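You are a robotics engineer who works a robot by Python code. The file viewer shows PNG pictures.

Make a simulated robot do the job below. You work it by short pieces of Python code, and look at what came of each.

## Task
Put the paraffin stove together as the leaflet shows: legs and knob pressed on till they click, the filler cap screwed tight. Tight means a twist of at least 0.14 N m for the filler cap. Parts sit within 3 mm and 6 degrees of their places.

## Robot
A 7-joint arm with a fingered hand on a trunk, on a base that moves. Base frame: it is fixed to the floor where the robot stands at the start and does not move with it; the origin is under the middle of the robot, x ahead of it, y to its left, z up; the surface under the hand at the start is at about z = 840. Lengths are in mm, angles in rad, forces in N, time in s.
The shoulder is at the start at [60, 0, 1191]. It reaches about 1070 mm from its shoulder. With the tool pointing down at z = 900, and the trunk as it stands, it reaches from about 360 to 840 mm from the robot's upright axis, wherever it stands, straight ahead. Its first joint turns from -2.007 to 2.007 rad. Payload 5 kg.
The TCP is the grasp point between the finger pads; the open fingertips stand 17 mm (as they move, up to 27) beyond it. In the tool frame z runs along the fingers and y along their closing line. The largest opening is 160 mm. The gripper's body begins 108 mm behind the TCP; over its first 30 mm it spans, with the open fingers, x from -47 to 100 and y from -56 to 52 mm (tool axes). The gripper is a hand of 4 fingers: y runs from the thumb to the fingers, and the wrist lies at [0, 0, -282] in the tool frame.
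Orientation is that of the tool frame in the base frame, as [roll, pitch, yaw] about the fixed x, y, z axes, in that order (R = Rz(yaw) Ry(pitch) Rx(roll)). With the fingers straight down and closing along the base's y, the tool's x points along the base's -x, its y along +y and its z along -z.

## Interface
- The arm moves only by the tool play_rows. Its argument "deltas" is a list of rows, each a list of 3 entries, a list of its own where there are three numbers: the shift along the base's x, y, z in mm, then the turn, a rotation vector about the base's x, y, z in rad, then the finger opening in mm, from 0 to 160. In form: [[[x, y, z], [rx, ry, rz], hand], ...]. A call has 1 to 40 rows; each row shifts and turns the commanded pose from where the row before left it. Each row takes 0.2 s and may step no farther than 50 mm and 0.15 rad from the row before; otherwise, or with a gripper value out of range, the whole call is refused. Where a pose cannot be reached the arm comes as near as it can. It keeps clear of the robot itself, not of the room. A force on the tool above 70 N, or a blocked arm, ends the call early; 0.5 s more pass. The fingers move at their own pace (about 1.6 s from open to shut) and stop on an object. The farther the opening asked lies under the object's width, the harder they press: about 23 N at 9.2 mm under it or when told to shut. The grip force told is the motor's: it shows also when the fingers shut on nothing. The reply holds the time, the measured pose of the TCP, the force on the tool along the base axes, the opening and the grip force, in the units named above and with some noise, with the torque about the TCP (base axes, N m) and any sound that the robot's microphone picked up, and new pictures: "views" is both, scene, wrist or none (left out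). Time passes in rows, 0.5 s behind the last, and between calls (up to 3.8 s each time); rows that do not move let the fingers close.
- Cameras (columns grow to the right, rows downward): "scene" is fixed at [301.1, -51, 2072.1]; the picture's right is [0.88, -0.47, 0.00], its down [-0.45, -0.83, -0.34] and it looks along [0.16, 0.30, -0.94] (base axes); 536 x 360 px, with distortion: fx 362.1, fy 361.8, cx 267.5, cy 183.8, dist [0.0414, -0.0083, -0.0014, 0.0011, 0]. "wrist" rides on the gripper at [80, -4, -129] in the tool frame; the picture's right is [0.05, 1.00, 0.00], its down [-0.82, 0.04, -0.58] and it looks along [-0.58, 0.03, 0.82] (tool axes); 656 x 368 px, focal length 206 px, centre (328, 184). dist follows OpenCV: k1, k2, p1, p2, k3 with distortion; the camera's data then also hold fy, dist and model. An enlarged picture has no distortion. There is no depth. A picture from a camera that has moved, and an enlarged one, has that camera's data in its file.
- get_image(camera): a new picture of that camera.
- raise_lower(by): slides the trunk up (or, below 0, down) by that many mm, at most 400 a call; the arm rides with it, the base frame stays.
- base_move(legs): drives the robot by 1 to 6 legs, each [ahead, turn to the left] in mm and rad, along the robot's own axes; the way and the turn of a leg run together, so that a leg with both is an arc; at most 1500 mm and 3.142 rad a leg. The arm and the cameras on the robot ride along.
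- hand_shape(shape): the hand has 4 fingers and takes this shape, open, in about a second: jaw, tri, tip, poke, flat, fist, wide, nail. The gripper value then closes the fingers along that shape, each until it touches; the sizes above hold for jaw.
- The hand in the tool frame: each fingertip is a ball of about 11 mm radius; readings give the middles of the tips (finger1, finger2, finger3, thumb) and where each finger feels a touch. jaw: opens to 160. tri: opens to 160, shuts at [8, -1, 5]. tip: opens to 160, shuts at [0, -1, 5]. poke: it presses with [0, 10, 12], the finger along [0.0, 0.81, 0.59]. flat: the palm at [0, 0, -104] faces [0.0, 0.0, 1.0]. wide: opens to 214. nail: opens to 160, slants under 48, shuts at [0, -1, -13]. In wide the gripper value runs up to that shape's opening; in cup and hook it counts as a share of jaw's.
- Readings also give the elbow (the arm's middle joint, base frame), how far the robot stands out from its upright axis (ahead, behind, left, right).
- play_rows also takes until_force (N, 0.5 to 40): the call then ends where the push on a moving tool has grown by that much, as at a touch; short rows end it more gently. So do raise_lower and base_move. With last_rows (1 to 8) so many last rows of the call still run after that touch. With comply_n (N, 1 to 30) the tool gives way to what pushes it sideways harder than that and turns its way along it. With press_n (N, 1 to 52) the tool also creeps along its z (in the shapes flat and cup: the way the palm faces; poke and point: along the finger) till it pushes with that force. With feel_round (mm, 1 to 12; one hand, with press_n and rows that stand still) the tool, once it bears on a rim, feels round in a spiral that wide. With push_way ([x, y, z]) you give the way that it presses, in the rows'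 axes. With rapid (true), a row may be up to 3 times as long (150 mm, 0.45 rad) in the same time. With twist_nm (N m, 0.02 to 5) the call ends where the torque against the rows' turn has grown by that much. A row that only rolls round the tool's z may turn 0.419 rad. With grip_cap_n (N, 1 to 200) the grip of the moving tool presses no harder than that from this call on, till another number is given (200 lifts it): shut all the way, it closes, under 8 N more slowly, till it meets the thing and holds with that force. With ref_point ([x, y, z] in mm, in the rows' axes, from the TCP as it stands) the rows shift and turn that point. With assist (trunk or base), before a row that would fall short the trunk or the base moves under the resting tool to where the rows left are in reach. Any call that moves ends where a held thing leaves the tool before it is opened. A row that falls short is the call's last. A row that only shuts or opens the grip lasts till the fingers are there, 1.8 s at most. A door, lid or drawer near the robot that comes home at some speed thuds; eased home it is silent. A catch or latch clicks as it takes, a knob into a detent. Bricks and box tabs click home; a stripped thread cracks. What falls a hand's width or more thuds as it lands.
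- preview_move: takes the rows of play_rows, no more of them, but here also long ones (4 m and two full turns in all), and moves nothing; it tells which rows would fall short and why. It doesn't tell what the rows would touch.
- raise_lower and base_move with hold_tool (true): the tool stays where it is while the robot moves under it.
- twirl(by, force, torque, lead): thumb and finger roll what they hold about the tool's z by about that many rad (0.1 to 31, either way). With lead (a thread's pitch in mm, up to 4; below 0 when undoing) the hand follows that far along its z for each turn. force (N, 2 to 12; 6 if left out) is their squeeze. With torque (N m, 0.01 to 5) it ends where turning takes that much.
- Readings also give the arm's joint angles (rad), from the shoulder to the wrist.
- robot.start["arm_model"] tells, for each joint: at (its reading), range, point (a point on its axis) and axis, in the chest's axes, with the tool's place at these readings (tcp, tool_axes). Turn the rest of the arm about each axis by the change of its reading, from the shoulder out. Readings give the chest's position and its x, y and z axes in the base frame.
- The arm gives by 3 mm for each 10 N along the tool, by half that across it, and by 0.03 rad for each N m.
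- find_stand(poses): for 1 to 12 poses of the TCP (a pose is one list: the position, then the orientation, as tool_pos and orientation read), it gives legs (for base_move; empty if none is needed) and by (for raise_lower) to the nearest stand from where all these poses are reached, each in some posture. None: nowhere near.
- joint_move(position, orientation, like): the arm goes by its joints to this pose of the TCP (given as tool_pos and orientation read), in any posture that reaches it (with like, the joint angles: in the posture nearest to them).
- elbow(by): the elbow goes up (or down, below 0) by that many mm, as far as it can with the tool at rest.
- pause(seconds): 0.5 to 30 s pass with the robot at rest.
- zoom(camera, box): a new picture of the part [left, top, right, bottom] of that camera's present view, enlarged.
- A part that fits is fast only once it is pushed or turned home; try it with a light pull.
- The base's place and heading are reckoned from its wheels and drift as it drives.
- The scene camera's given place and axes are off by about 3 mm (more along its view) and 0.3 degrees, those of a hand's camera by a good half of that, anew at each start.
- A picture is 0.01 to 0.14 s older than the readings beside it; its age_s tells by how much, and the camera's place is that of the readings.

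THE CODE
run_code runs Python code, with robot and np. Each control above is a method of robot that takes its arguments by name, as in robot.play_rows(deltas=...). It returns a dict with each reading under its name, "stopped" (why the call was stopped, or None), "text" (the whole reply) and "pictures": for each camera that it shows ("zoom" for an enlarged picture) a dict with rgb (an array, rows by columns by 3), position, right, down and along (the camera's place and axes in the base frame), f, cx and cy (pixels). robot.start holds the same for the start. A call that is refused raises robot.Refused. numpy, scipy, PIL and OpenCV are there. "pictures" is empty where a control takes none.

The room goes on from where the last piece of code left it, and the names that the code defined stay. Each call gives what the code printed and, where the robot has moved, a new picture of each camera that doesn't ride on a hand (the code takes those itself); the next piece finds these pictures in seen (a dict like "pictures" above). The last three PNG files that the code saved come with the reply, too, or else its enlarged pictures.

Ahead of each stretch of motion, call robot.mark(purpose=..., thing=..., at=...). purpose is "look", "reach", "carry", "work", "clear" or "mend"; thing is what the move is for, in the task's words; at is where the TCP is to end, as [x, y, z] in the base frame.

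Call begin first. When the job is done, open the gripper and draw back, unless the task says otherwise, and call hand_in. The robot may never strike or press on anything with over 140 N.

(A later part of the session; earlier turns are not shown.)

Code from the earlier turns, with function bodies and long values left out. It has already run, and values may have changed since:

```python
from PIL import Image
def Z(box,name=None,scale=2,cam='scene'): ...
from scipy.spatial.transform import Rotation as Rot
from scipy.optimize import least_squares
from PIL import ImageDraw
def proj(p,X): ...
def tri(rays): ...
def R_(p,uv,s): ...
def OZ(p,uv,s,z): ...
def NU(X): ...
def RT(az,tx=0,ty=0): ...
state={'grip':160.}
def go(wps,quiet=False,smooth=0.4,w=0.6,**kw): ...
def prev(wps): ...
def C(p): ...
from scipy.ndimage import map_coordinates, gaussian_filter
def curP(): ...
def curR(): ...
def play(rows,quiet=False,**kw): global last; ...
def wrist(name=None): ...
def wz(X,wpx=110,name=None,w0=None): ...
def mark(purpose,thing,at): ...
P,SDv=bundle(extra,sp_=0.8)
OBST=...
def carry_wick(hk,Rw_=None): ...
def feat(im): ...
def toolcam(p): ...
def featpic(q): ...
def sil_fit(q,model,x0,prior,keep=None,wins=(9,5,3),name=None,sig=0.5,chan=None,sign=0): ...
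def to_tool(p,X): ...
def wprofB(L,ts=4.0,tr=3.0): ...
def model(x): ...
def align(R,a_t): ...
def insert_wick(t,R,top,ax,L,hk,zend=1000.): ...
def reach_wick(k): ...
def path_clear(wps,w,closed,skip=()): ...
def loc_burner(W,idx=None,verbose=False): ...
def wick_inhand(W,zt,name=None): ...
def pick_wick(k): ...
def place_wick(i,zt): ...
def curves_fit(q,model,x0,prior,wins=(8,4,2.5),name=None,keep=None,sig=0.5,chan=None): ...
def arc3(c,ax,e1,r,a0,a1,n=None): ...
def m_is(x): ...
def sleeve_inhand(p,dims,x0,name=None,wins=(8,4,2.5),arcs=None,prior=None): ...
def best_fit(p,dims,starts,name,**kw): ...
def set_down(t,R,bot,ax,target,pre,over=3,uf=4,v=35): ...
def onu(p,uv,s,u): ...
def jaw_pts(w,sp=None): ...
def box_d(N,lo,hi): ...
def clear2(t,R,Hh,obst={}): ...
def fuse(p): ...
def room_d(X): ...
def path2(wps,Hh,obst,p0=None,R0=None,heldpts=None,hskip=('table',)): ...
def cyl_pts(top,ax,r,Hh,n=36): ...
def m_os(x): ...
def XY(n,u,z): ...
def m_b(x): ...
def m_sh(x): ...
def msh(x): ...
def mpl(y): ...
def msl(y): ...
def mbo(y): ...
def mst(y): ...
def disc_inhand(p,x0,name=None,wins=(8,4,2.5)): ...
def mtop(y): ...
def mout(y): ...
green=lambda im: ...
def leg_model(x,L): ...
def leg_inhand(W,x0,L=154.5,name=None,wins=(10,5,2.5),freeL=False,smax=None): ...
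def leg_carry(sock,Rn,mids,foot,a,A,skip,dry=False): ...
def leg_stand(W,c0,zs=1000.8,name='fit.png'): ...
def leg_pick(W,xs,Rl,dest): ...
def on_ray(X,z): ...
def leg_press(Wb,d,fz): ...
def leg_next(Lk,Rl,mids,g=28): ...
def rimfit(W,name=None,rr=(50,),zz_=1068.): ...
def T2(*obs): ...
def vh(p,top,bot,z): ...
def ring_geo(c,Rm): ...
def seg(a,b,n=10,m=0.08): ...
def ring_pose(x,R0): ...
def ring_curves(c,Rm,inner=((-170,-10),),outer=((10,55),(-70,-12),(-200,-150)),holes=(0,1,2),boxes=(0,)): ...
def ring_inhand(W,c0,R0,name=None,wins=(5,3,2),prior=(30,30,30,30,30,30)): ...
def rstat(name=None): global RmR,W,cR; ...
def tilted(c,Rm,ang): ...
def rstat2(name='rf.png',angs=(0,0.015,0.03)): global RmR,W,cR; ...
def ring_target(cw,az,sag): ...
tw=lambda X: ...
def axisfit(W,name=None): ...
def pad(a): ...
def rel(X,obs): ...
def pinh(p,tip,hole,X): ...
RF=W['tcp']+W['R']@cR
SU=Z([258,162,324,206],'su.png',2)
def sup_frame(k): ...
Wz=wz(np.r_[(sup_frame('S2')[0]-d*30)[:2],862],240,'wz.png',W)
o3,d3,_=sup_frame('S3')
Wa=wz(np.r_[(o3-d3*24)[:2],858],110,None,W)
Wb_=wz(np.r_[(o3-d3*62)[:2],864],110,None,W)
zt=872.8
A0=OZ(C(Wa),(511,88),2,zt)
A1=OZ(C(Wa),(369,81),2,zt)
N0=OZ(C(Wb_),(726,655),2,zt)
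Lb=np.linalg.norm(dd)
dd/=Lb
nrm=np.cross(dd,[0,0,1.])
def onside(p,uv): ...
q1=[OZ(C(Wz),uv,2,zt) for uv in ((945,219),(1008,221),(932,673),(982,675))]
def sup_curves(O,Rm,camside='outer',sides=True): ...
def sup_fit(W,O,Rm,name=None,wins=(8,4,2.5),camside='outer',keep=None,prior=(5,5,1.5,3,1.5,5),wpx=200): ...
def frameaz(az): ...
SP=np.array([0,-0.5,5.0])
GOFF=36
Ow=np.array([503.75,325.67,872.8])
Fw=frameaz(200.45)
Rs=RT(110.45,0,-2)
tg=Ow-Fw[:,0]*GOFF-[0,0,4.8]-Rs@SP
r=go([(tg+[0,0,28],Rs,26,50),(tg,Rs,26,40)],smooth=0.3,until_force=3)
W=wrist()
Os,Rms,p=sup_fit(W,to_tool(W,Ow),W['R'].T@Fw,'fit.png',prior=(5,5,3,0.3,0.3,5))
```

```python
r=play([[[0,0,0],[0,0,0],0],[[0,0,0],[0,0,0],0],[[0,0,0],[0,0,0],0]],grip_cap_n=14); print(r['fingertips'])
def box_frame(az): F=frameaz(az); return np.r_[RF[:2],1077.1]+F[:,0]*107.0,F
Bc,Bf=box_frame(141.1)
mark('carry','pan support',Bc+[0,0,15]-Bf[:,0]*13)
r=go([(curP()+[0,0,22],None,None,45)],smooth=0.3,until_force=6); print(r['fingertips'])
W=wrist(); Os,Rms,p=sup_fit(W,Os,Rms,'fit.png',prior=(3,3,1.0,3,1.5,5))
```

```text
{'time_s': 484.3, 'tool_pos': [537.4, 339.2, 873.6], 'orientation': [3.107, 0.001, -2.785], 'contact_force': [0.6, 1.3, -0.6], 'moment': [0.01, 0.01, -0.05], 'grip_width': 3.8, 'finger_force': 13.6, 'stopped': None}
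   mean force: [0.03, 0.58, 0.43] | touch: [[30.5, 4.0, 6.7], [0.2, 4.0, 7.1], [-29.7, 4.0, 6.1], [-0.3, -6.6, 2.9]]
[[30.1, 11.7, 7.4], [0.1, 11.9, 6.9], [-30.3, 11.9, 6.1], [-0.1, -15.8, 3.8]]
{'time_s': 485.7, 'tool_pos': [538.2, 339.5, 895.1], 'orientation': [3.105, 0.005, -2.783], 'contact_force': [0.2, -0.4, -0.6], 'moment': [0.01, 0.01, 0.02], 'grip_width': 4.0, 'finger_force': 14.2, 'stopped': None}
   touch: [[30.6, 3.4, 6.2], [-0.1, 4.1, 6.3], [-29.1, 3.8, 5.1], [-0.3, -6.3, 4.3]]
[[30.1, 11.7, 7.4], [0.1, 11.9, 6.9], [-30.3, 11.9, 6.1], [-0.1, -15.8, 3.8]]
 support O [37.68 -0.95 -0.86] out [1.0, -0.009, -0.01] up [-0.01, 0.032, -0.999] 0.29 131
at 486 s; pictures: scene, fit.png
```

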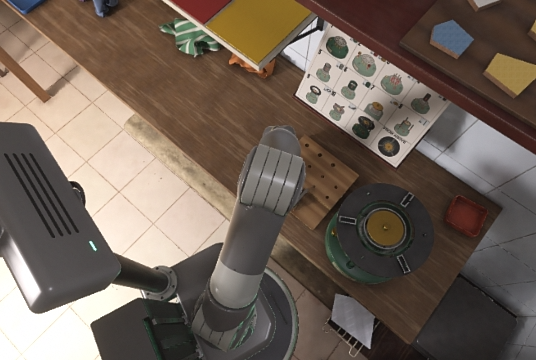

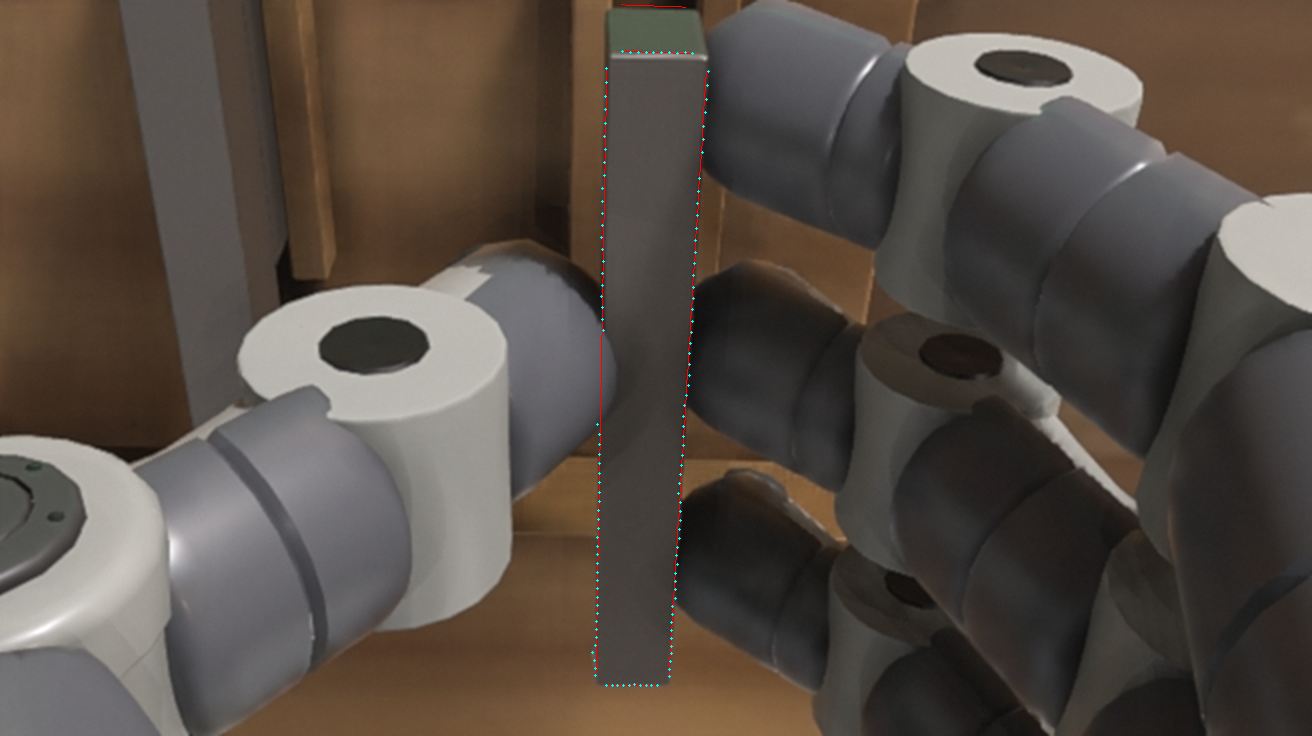

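```python
def multi_fit(Q,cur,x0,prior,wins=(8,4,2.5),name=None,scale=None):
    x=np.array(x0,float); x00=x.copy(); IM=[gaussian_filter(feat(q['rgb'].astype(float)),(0.7,0.7,0)) for q in Q]; scale=scale or [1]*len(Q)
    for win0 in wins:
        data=[]
        for i,(q,im) in enumerate(zip(Q,IM)):
            win=win0*scale[i]; I=[];E=[];N=[];Wt=[];off=0; s=np.arange(-win,win+.01,0.25)
            for cv in cur(i,x):
                uv=proj(q,cv); T=np.gradient(uv,axis=0); T/=np.linalg.norm(T,axis=1)[:,None]+1e-9
                for j in range(len(cv)):
                    n_=np.array([T[j,1],-T[j,0]]); pts=uv[j]+np.outer(s,n_)
                    if pts.min()<1 or pts[:,0].max()>im.shape[1]-2 or pts[:,1].max()>im.shape[0]-2: continue
                    pr=np.array([map_coordinates(im[...,k],[pts[:,1],pts[:,0]],order=1) for k in range(im.shape[2])])
                    g=np.convolve(np.linalg.norm(np.gradient(pr,axis=1),axis=0),np.ones(5)/5,'same')*np.exp(-0.5*(s/win)**2); jj=np.argmax(g)
                    if 2<jj<len(s)-3: I.append(off+j);E.append(pts[jj]);N.append(n_)
                off+=len(cv)
            data.append((np.array(I,int),np.array(E).reshape(-1,2),np.array(N).reshape(-1,2)))
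        nE=sum(len(d[0]) for d in data)
        def res(y): return np.concatenate([((proj(q,np.concatenate(cur(i,y))[I])-E)*N).sum(1)/scale[i] for i,(q,(I,E,N)) in enumerate(zip(Q,data)) if len(I)]+[(y-x00)/np.array(prior)])
        def loss(z):
            f=max(0.5,win0/4)**2; t=1+z[:nE]/f
            return np.array([np.r_[f*np.log(t),z[nE:]],np.r_[1/t,np.ones(len(z)-nE)],np.r_[-1/(f*t*t),np.zeros(len(z)-nE)]])
        so=least_squares(res,x,loss=loss); x=so.x
    if name:
        T=[]
        for i,(q,(I,E,N)) in enumerate(zip(Q,data)):
            Im=Image.fromarray(q['rgb']).point(lambda v:min(255,int(255*(v/220)**0.7))); D=ImageDraw.Draw(Im)
            for cv in cur(i,x): D.line([tuple(v) for v in proj(q,cv)],fill=(255,0,0))
            for e in E: D.point(tuple(e),fill=(0,255,255))
            T.append(pad(np.array(Im)))
        if len(T)%2: T.append(T[0]*0)
        Image.fromarray(np.vstack([np.hstack(T[i:i+2]) for i in range(0,len(T),2)])).save(name)
    return x,round(float(np.median(abs(so.fun[:nE]))),2),[len(d[0]) for d in data]
def sup_fit2(W,O,Rm,name=None,wins=(6,3,2),prior=(3,3,0.3,5,1,5),camside='outer'):
    tw=lambda X:W['tcp']+W['R']@X; h=4.85
    s_end=0 if camside=='outer' else 86; hh=14.2 if camside=='outer' else 6.6
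    pics=[wz(tw(O-Rm[:,0]*(33 if camside=='outer' else 53)),215,None,W),wz(tw(O-Rm[:,0]*s_end-Rm[:,2]*hh/2),55,None,W)]
    def cur(i,x):
        O_,R_m=ring_pose(x,Rm); e1,e2,e3=R_m.T; X=lambda s,t,z=0:O_-e1*s+e2*t-e3*z
        if i==0: return [seg(X(86-s_end,-h),X(86-s_end,h),10,0.15)]+[seg(X(0,t),X(86,t),60,0.02) for t in (-h,h)]
        return [seg(X(s_end,-h,hh),X(s_end,h,hh),14,0.15)]+[seg(X(s_end,t),X(s_end,t,hh),14,0.15) for t in (-h,h)]+[seg(X(abs(s_end-1),t),X(abs(s_end-7),t),8) for t in (-h,h)]
    x,med,n=multi_fit([toolcam(p) for p in pics],cur,np.r_[O,0,0,0],prior,wins,name,scale=[1,2.5])
    O2,R2=ring_pose(x,Rm); print(' support O',O2,'out',np.round(R2[:,0],3).tolist(),'up',np.round(R2[:,2],3).tolist(),med,n,'tab foot',O2-R2[:,0]*24-R2[:,2]*26.3); return O2,R2
Os,Rms=sup_fit2(W,Os,Rms,'fit.png')
```

```text
support O [37.3  -0.89 -0.99] out [1.0, -0.007, -0.016] up [-0.016, 0.031, -0.999] 0.26 [127, 58] tab foot [13.71 -1.53 25.67]
at 486 s; pictures: fit.png
```

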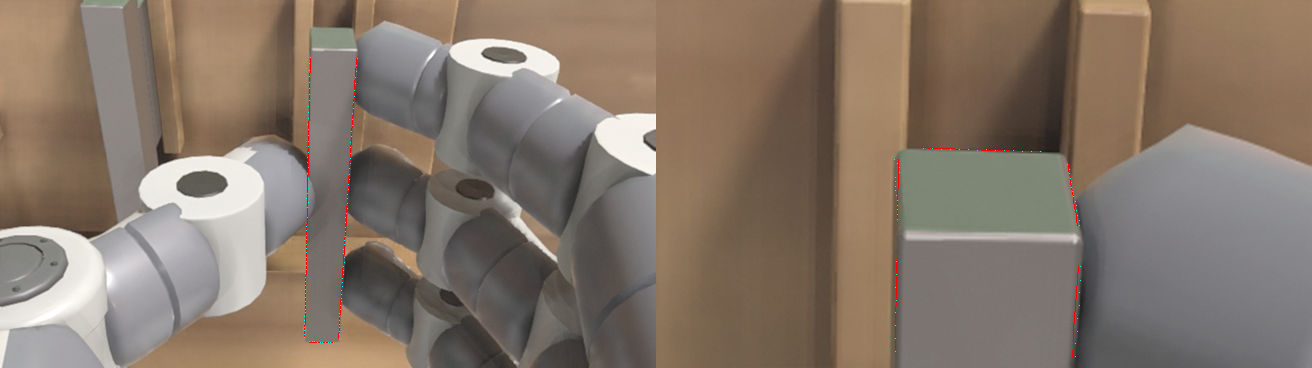

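```python
def level_pitch(O,Rm,Rtool):
    """keep the measured yaw and roll, take the pitch as it stood on the tray"""
    up=Rtool.T@np.array([0,0,1.]); a=np.arcsin(Rm[:,0]@up); return O,Rot.from_rotvec(Rm[:,1]*a).as_matrix()@Rm
O1,R1=level_pitch(Os,Rms,W['R']); print(np.round(R1[:,0],3))
Os,Rms=sup_fit2(W,O1+[0,0,0.5],R1,None,wins=(4,2),prior=(3,3,0.1,5,0.05,5))
def sup_target(Bc,Bf,gap,Os,Rms):
    R=Bf@Rms.T; foot=Os-Rms[:,0]*24-Rms[:,2]*26.3
    return Bc+[0,0,gap]-R@foot,R
def sup_pts(Os,Rms): return np.array([list(Os-Rms[:,0]*s+Rms[:,1]*t-Rms[:,2]*z)+[0] for s,z in ((0,14),(4,26.3),(24,26.3),(44,26.3),(60,13),(86,7),(86,0),(0,0)) for t in (-5,5)])
th,Rb=sup_target(Bc,Bf,4.5,Os,Rms)
wps=[(np.array([545,305,1000.]),RT(98,0,-2),None,170),(np.array([570,225,1118.]),RT(74,0,-2),None,170),(th+[-4,10,16],Rb,None,170),(th,Rb,None,50)]
print(path2(wps,jaw_pts(10),OBST,heldpts=sup_pts(Os,Rms))); prev(wps+[(th-[0,0,16],Rb,None,50)])
r=go(wps,smooth=0.5)
W=wrist('w.png'); Wz=wz(Bc,150,'wz.png',W)
```

```text
[ 1.   -0.01 -0.  ]
 support O [37.31 -0.93 -0.48] out [1.0, -0.008, -0.004] up [-0.004, 0.025, -1.0] 0.29 [127, 55] tab foot [13.42 -1.4  25.91]
[(4.3, 'held-bA0', [629.0, 60.0, 1108.0]), (4.3, 'held-bA1', [629.0, 60.0, 1108.0]), (4.3, 'held-bA2', [629.0, 60.0, 1108.0]), (12.4, 'bA0', [629.0, 60.0, 1108.0]), (13.1, 'bA2', [629.0, 60.0, 1108.0])]
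every row is in reach
fingertips at the last pose, as now bent (base frame): [[611.0, 89.0, 1085.0], [635.0, 70.0, 1085.0], [658.0, 51.0, 1087.0], [617.0, 48.0, 1088.0]]
{'time_s': 489.6, 'tool_pos': [626.8, 59.8, 1108.7], 'orientation': [3.117, 0.005, 2.452], 'contact_force': [-0.5, 0.2, -1.9], 'moment': [0.04, 0.0, 0.0], 'grip_width': 4.0, 'finger_force': 13.9, 'stopped': None}
   touch: [[30.5, 2.9, 6.4], [0.8, 4.1, 7.3], [-30.4, 4.1, 6.0], [-0.2, -6.2, 5.4]]
at 490 s; pictures: scene, w.png, wz.png
```

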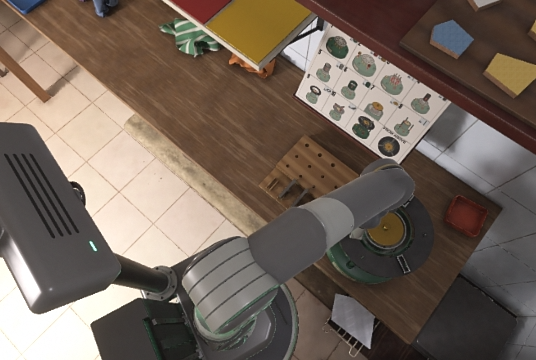

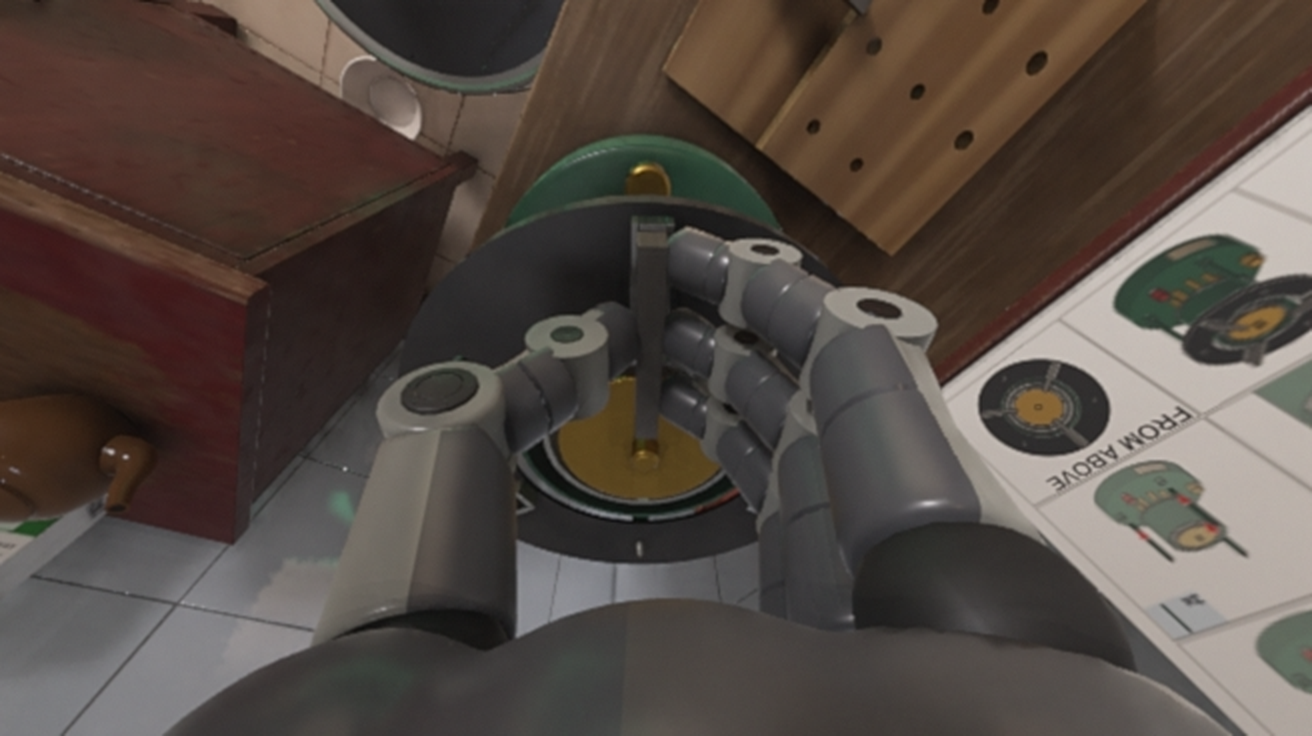

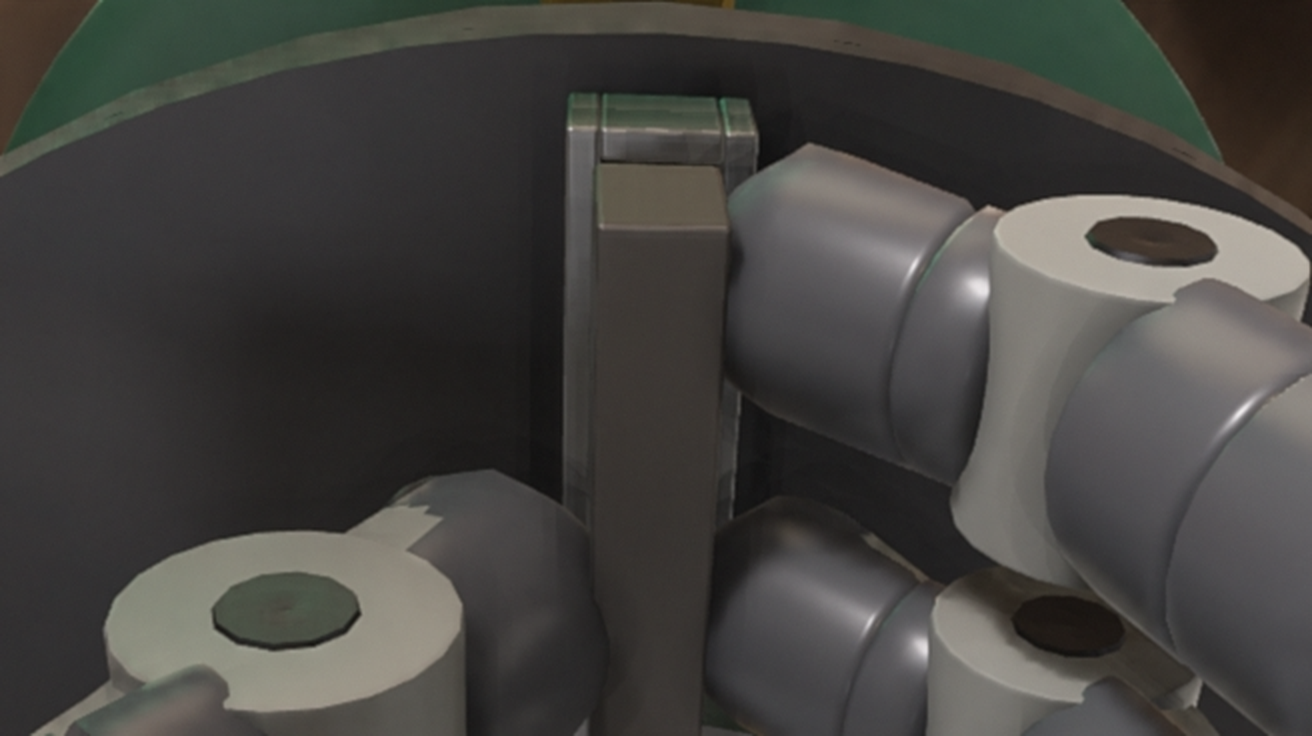

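```python
def box_fit(W,Bc,Bf,name=None,wins=(6,3,2),camside='outer',left=(-12,22),right=((-11,-2),(19,22.5))):
    """world frame; Bc centre of the box's top. Level box: x,y,z,yaw"""
    sg=1 if camside=='outer' else -1
    pics=[wz(Bc+sg*Bf[:,0]*8,130,None,W),wz(Bc+sg*Bf[:,0]*21-[0,0,4],55,None,W)]
    for p in pics: p['position']=W['position']; p['right'],p['down'],p['along']=W['right'],W['down'],W['along']
    def cur(i,x):
        F=Rot.from_rotvec([0,0,x[3]/100]).as_matrix()@Bf; e1,e2,e3=F.T; X=lambda s,t,z=0:x[:3]+sg*(e1*s+e2*t)-e3*z
        if i==0: return [seg(X(left[0],8.45),X(left[1],8.45),40,0)]+[seg(X(a,-8.45),X(b,-8.45),12,0) for a,b in right]
        return [seg(X(23.25,-8.45,11),X(23.25,8.45,11),24,0.08)]+[seg(X(23.25,t),X(23.25,t,11),10,0.15) for t in (-8.45,8.45)]+[seg(X(15,8.45),X(22.5,8.45),10,0)]
    x,med,n=multi_fit([C(p) for p in pics],cur,np.r_[Bc,0],(5,5,0.1,2),wins,name,scale=[1.3,3])
    print(' box',x,med,n); return x[:3],Rot.from_rotvec([0,0,x[3]/100]).as_matrix()@Bf
def sup_offset(W,Os,Rms,Bc2,Bf2):
    foot=W['tcp']+W['R']@(Os-Rms[:,0]*24-Rms[:,2]*26.3); d=Bf2.T@(foot-Bc2); rv=Rot.from_matrix(Bf2.T@W['R']@Rms).as_rotvec()
    print(' tab - slot (out, side, up)',np.round(d,2),'turn (roll,pitch,yaw) deg',np.round(np.degrees(rv),2)); return d,rv
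Os,Rms=sup_fit2(W,Os,Rms,'fit.png',wins=(4,2),prior=(3,3,0.1,5,0.05,5))
Bc2,Bf2=box_fit(W,Bc,Bf,'fit2.png')
d,rv=sup_offset(W,Os,Rms,Bc2,Bf2)
```

```text
support O [37.26 -0.8  -0.5 ] out [1.0, -0.007, -0.004] up [-0.004, 0.042, -0.999] 0.4 [126, 58] tab foot [13.36 -1.74 25.88]
 box [ 618.55   67.29 1077.12   -0.58] 0.18 [63, 54]
 tab - slot (out, side, up) [1.84 0.89 5.55] turn (roll,pitch,yaw) deg [ 1.03 -0.02  0.11]
at 490 s; pictures: fit.png, fit2.png
```

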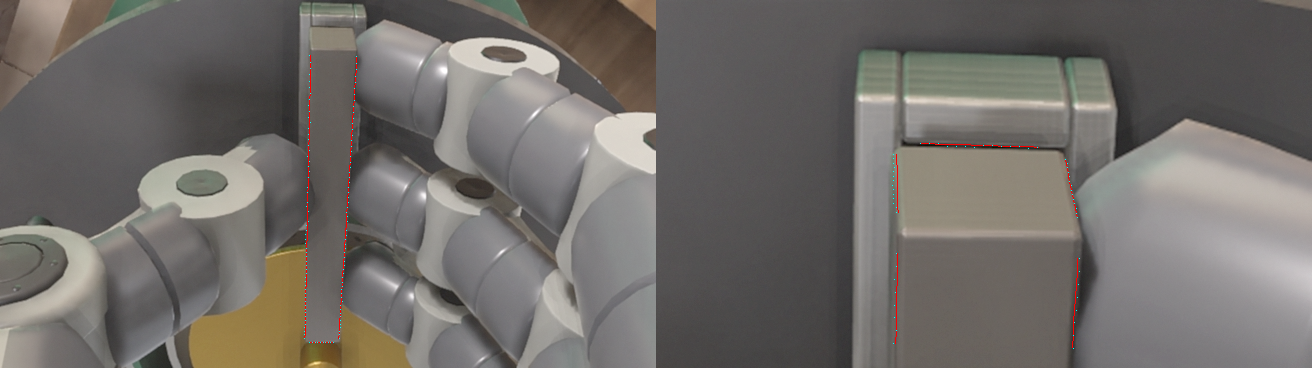

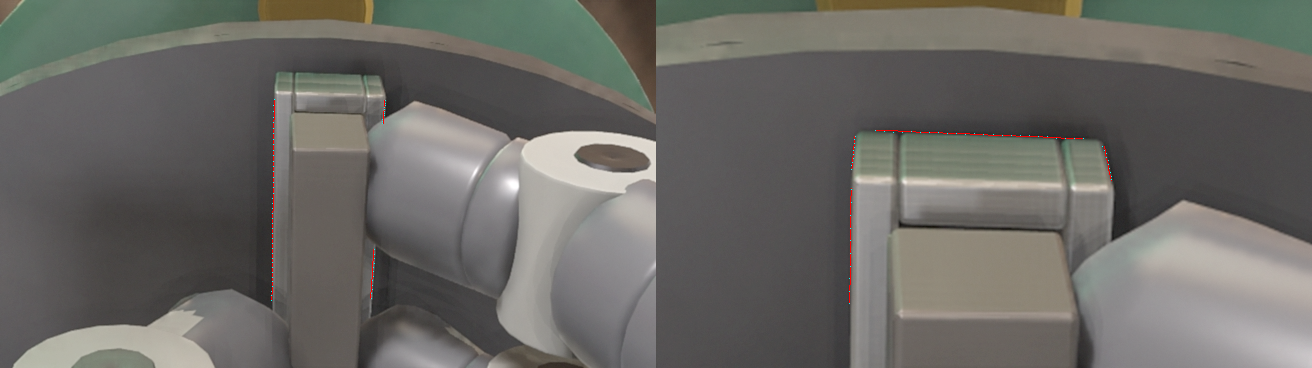

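```python
Os[1]=-0.86; Rms=Rot.from_rotvec([1,0,0]*np.array(-0.0)).as_matrix()@Rms
def roll_set(Rm,uy):
    up=np.array([Rm[0,2],uy,0.]); up[2]=-np.sqrt(1-up@up); e1=Rm[:,0]-up*(Rm[:,0]@up); e1/=np.linalg.norm(e1); return np.c_[e1,np.cross(up,e1),up]
Rms=roll_set(Rms,0.032); d,rv=sup_offset(W,Os,Rms,Bc2,Bf2)
def nudge(d,dz,n=3,**kw):
    v=-(Bf2[:,0]*d[0]+Bf2[:,1]*d[1]); rows=[[[float(v[0]/2),float(v[1]/2),-dz/n],[0,0,0],0]]*2+[[[0,0,-dz/n],[0,0,0],0]]*(n-2)
    return play(rows,**kw)
r=nudge(d,d[2]-1.6,until_force=2)
W=wrist(); Bc2,Bf2=box_fit(W,Bc2,Bf2,'fit2.png',wins=(5,3,2)); d,rv=sup_offset(W,Os,Rms,Bc2,Bf2)
```

```text
tab - slot (out, side, up) [1.84 0.69 5.54] turn (roll,pitch,yaw) deg [ 0.45 -0.01  0.11]
{'time_s': 490.6, 'tool_pos': [628.7, 59.4, 1104.6], 'orientation': [3.117, 0.005, 2.452], 'contact_force': [0.0, 0.3, -0.2], 'moment': [0.02, 0.0, 0.01], 'grip_width': 4.2, 'finger_force': 13.7, 'stopped': None}
   touch: [[30.3, 4.6, 6.7], [0.4, 4.6, 6.8], [-29.9, 4.1, 5.7], [0.8, -6.4, 4.0]]
 box [ 618.61   67.58 1077.16   -0.05] 0.17 [64, 54]
 tab - slot (out, side, up) [-0.6  -0.34  1.42] turn (roll,pitch,yaw) deg [0.38 0.04 0.18]
at 491 s; pictures: scene, fit2.png
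```

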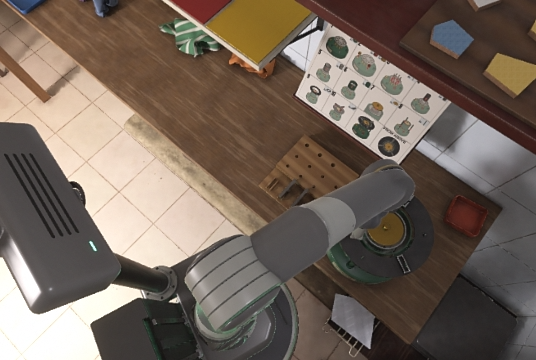

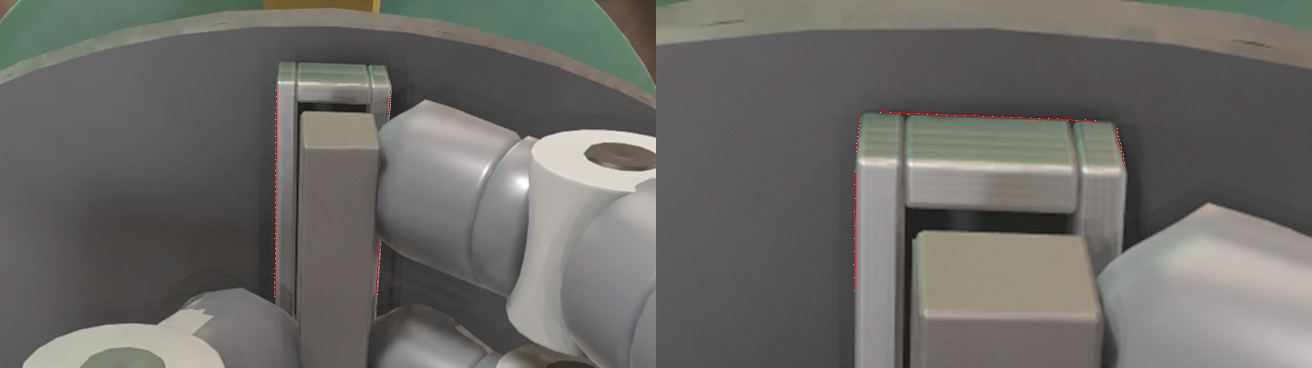

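```python
v=-(Bf2[:,0]*d[0]+Bf2[:,1]*d[1])*0.8
r=play([[[float(v[0]),float(v[1]),-0.4],[0,0,0],0]]+[[[0,0,-1.0],[0,0,0],0]]*4+[[[0,0,0],[0,0,0],0]]*2,until_force=2)
W=wrist(); Os,Rms=sup_fit2(W,Os,Rms,'fit.png',wins=(4,2),prior=(3,3,0.1,5,0.3,5)); Bc2,Bf2=box_fit(W,Bc2,Bf2,'fit2.png',wins=(5,3,2)); d,rv=sup_offset(W,Os,Rms,Bc2,Bf2)
```

```text
{'time_s': 492.1, 'tool_pos': [628.1, 58.9, 1100.0], 'orientation': [3.117, 0.005, 2.452], 'contact_force': [0.9, 0.9, -1.2], 'moment': [0.02, -0.01, -0.01], 'grip_width': 4.2, 'finger_force': 14.4, 'stopped': None}
   mean force: [0.41, 0.26, -1.05] | touch: [[30.2, 4.4, 5.7], [-0.5, 3.2, 7.0], [-30.1, 4.2, 6.2], [0.2, -5.8, 4.3]]
 support O [37.19 -0.69 -0.53] out [1.0, -0.004, -0.002] up [-0.002, 0.028, -1.0] 0.41 [116, 52] tab foot [13.25 -1.33 25.81]
 box [ 619.15   67.47 1077.18    0.17] 0.2 [60, 54]
 tab - slot (out, side, up) [ 0.33  0.13 -3.05] turn (roll,pitch,yaw) deg [ 0.18  0.12 -0.08]
at 492 s; pictures: scene, fit.png, fit2.png
```

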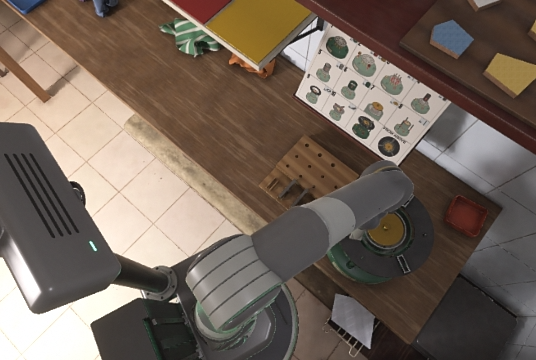

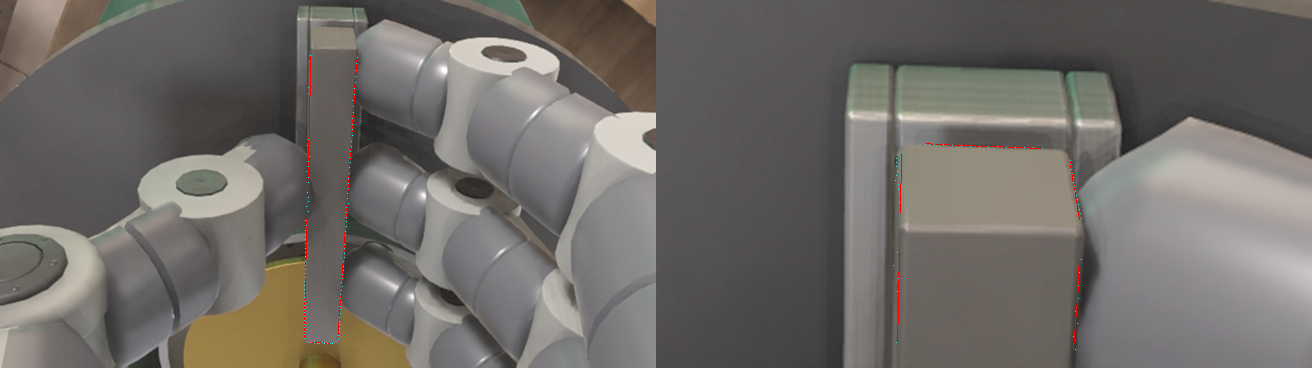

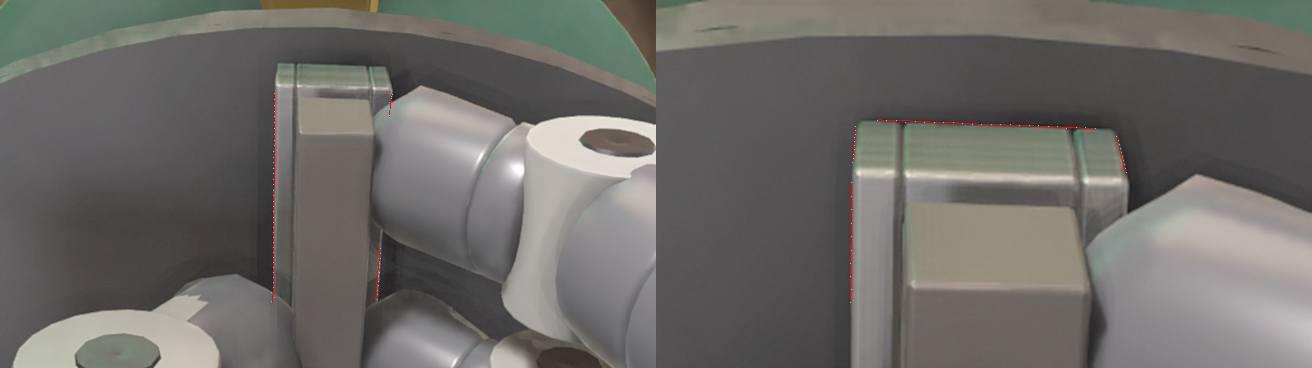

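```python
def sup_finish(dz):
    n=int(np.ceil(dz/1.4))
    r=play([[[0,0,-dz/n],[0,0,0],0]]*n,until_force=2.2)
    mark('clear','pan support',curP()+[0,0,36])
    r=play([[[0,0,0],[0,0,0],22]],quiet=True)
    return r
r=sup_finish(6.6)
W=wrist(); Os,Rms=sup_fit2(W,Os+[0,0,1.5],Rms,'fit.png',wins=(6,4,2),prior=(3,3,3,5,0.05,5)); Bc2,Bf2=box_fit(W,Bc2,Bf2,'fit2.png',wins=(5,3,2)); d,rv=sup_offset(W,Os,Rms,Bc2,Bf2)
```

```text
{'time_s': 493.4, 'tool_pos': [628.8, 59.2, 1093.4], 'orientation': [3.117, 0.005, 2.452], 'contact_force': [0.2, -0.4, 0.0], 'moment': [0.02, 0.06, -0.03], 'grip_width': 4.2, 'finger_force': 13.7, 'stopped': None}
   touch: [[29.7, 4.8, 6.6], [0.2, 4.3, 6.7], [-29.9, 4.1, 5.6], [-0.1, -6.7, 4.1]]
 support O [38.09 -1.28 -2.01] out [1.0, -0.007, -0.002] up [-0.002, 0.023, -1.0] 0.18 [130, 57] tab foot [14.16 -1.72 24.34]
 box [ 619.05   67.13 1077.21   -0.02] 0.15 [64, 54]
 tab - slot (out, side, up) [ 0.78  0.14 -7.8 ] turn (roll,pitch,yaw) deg [-0.12  0.13  0.09]
at 495 s; pictures: scene, fit.png, fit2.png
```

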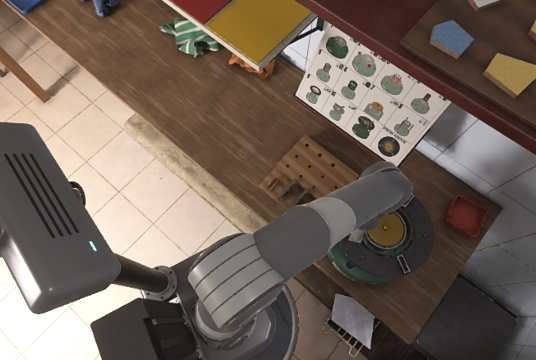

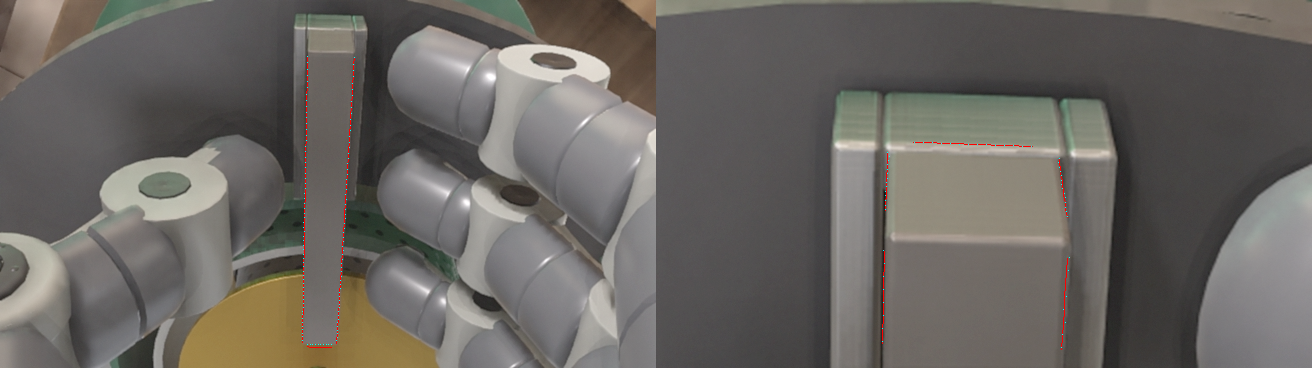

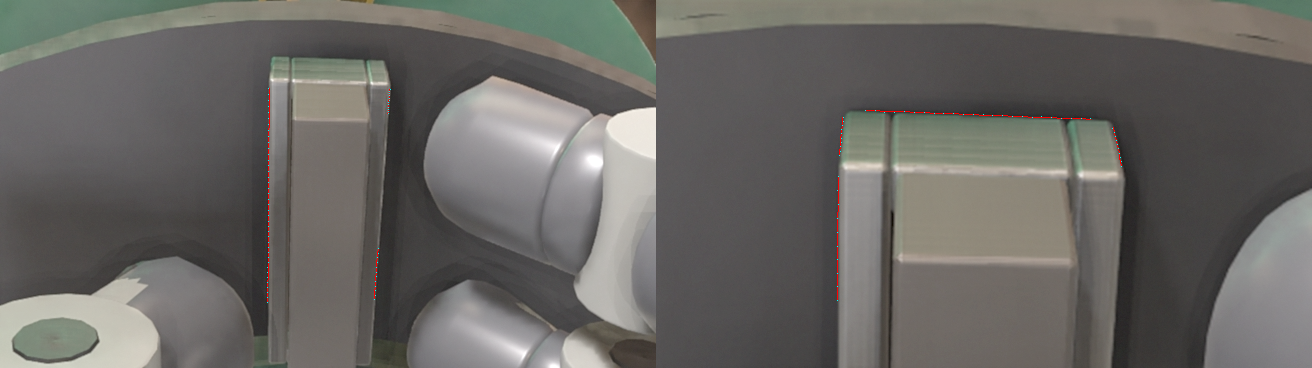

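```python
tw=lambda X:W['tcp']+W['R']@X
CA_o=wz(tw(Os),40,None,W); CA_n=wz(tw(Os-Rms[:,0]*86),40,None,W)
Image.fromarray(np.hstack([CA_o['rgb'],CA_n['rgb']])).point(lambda v:min(255,int(255*(v/220)**0.7))).save('ca.png')
def add_sup(k,az):
    F=frameaz(az)
    for j,rr in enumerate((50,65,80,95,110,125)): OBST['sup'+k+str(j)]=(RF[:2]+rr*F[:2,0],9,1066,1093)
add_sup('A',141.1)
o,dv,_=sup_frame('S2'); Ow=np.r_[o[:2]+[-0.2,-0.7],872.8]; Fw=frameaz(200.3); Rs=RT(110.3,0,-2)
tg=Ow-Fw[:,0]*GOFF-[0,0,4.8]-Rs@SP
t=curP(); R=curR()
r=go([(t+[0,0,36],R,22,80)],smooth=0.25,quiet=True)
mark('reach','pan support',tg)
wps=[(np.array([580,215,1120.]),RT(78,0,-2),26,200),(np.array([562,275,990.]),RT(104,0,-2),26,200),(tg+[0,0,45],Rs,26,130)]
print(path2(wps,jaw_pts(26),OBST))
r=go(wps,smooth=0.5,w=0.7)
W=wrist(); Os,Rms,p=sup_fit(W,to_tool(W,Ow),W['R'].T@Fw,'fit.png',prior=(5,5,0.3,0.1,0.1,5))
print(tw(Os))
SA=Z([330,200,384,236],'sa.png',2)
```

```text
[(15.6, 'supA5', [611.0, 116.0, 1127.0]), (16.8, 'supA4', [616.0, 99.0, 1128.0]), (19.7, 'supA3', [621.0, 84.0, 1129.0]), (24.3, 'supA2', [625.0, 69.0, 1130.0]), (24.5, 'supA1', [627.0, 64.0, 1130.0])]
{'time_s': 499.0, 'tool_pos': [555.2, 285.9, 917.0], 'orientation': [3.105, -0.001, -2.784], 'contact_force': [-0.1, 0.0, 0.3], 'moment': [-0.01, 0.02, 0.04], 'grip_width': 25.5, 'finger_force': 0.1, 'stopped': None}
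 support O [36.76 -1.83 43.92] out [1.0, 0.003, 0.001] up [0.001, 0.037, -0.999] 0.6 150
[522.22 274.09 873.08]
at 499 s; pictures: scene, ca.png, fit.png, sa.png
```

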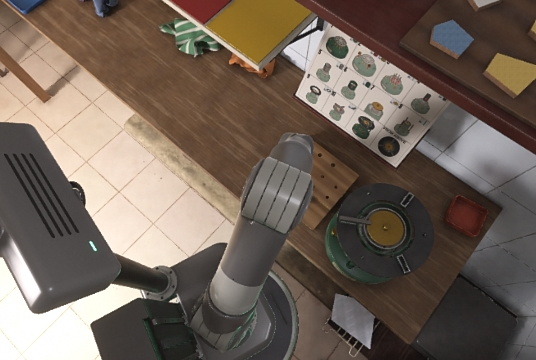

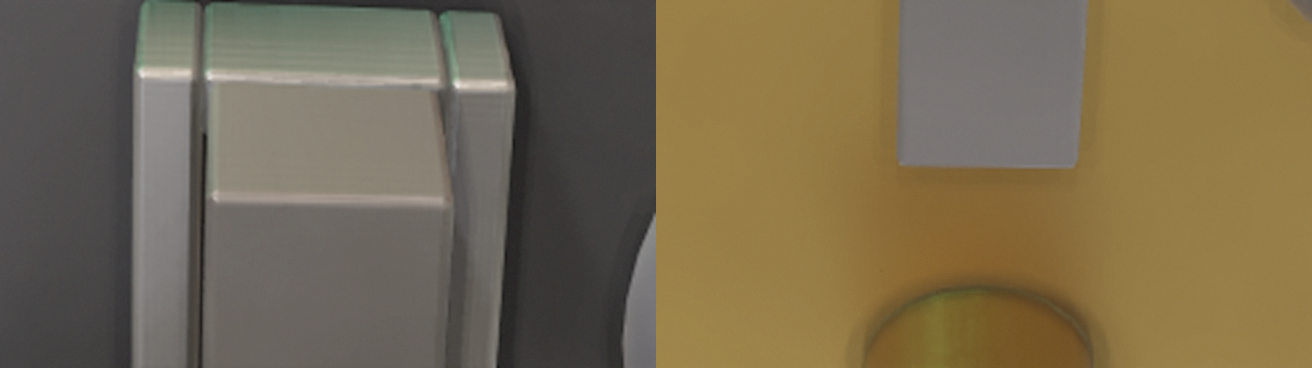

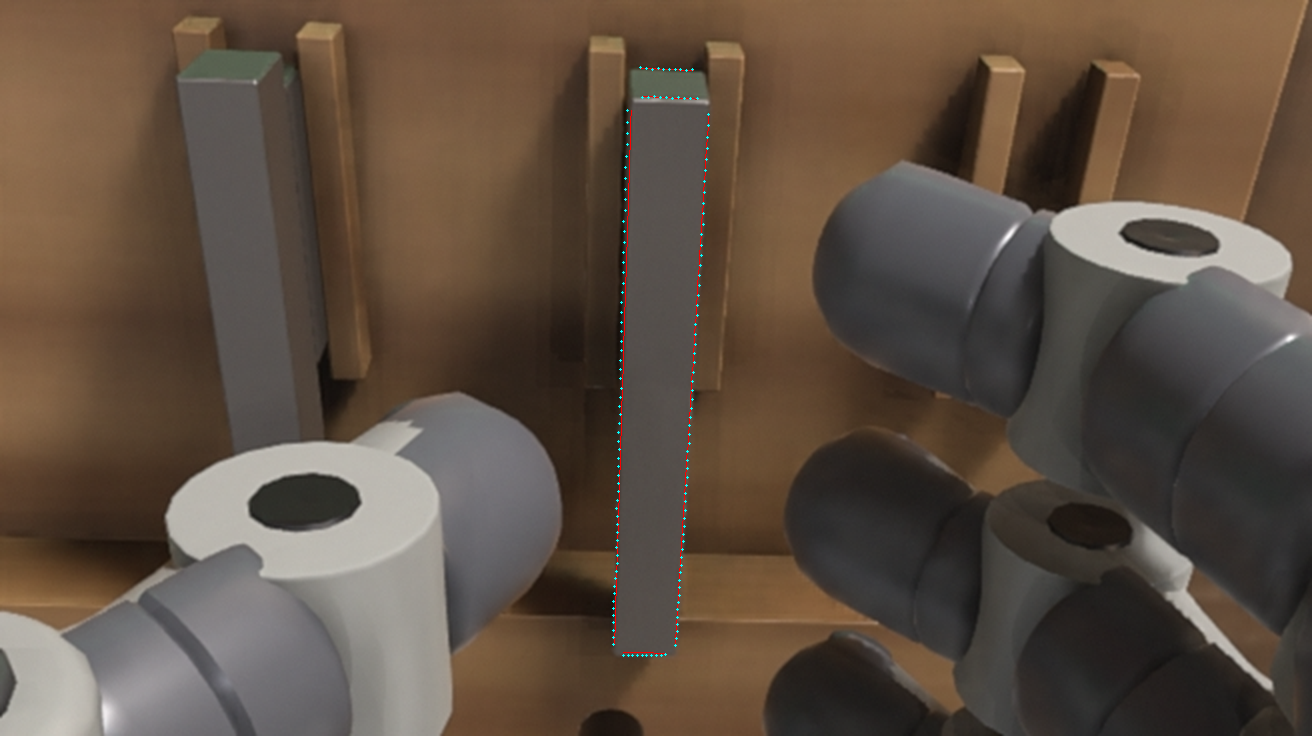

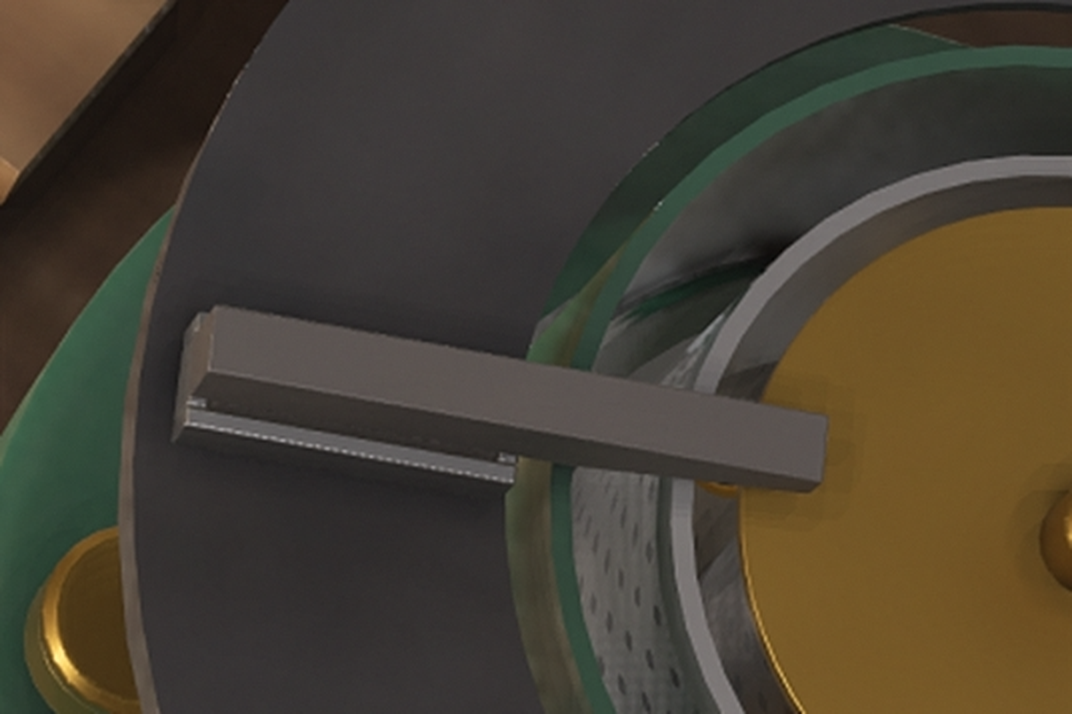

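```python
def T21(pw,a,ps,b): return tri([R_(C(pw),a,1),R_(C(ps),b,2)])
for k,(pw,a_,b_) in {'sup outer near':(CA_o,(214,197),(210,370)),'sup outer far':(CA_o,(450,202),(218,305)),'nose near':(CA_n,(243,165),(823,479)),'nose far':(CA_n,(421,168),(827,415)),'box outer near':(CA_o,(136,70),(183,421))}.items():
    print(k,T21(pw,a_,SA,b_))
u,v=proj(C(seen['scene']),Bc2+[0,0,5])[0]; SA2=Z([float(u-12),float(v-8),float(u+12),float(v+8)])
Image.fromarray(SA2['rgb']).resize((1608,1071),Image.LANCZOS).point(lambda v:min(255,int(255*(v/180)**0.8))).save('sa2.png')
```

```text
sup outer near (array([ 597.83,   78.22, 1093.17]), [0.19, 0.19])
sup outer far (array([ 603.74,   85.64, 1093.22]), [0.12, 0.12])
nose near (array([ 663.82,   24.6 , 1094.19]), [0.06, 0.06])
nose far (array([ 669.66,   32.08, 1094.23]), [0.23, 0.23])
box outer near (array([ 595.25,   75.68, 1078.08]), [0.32, 0.32])
at 499 s; pictures: sa2.png
```

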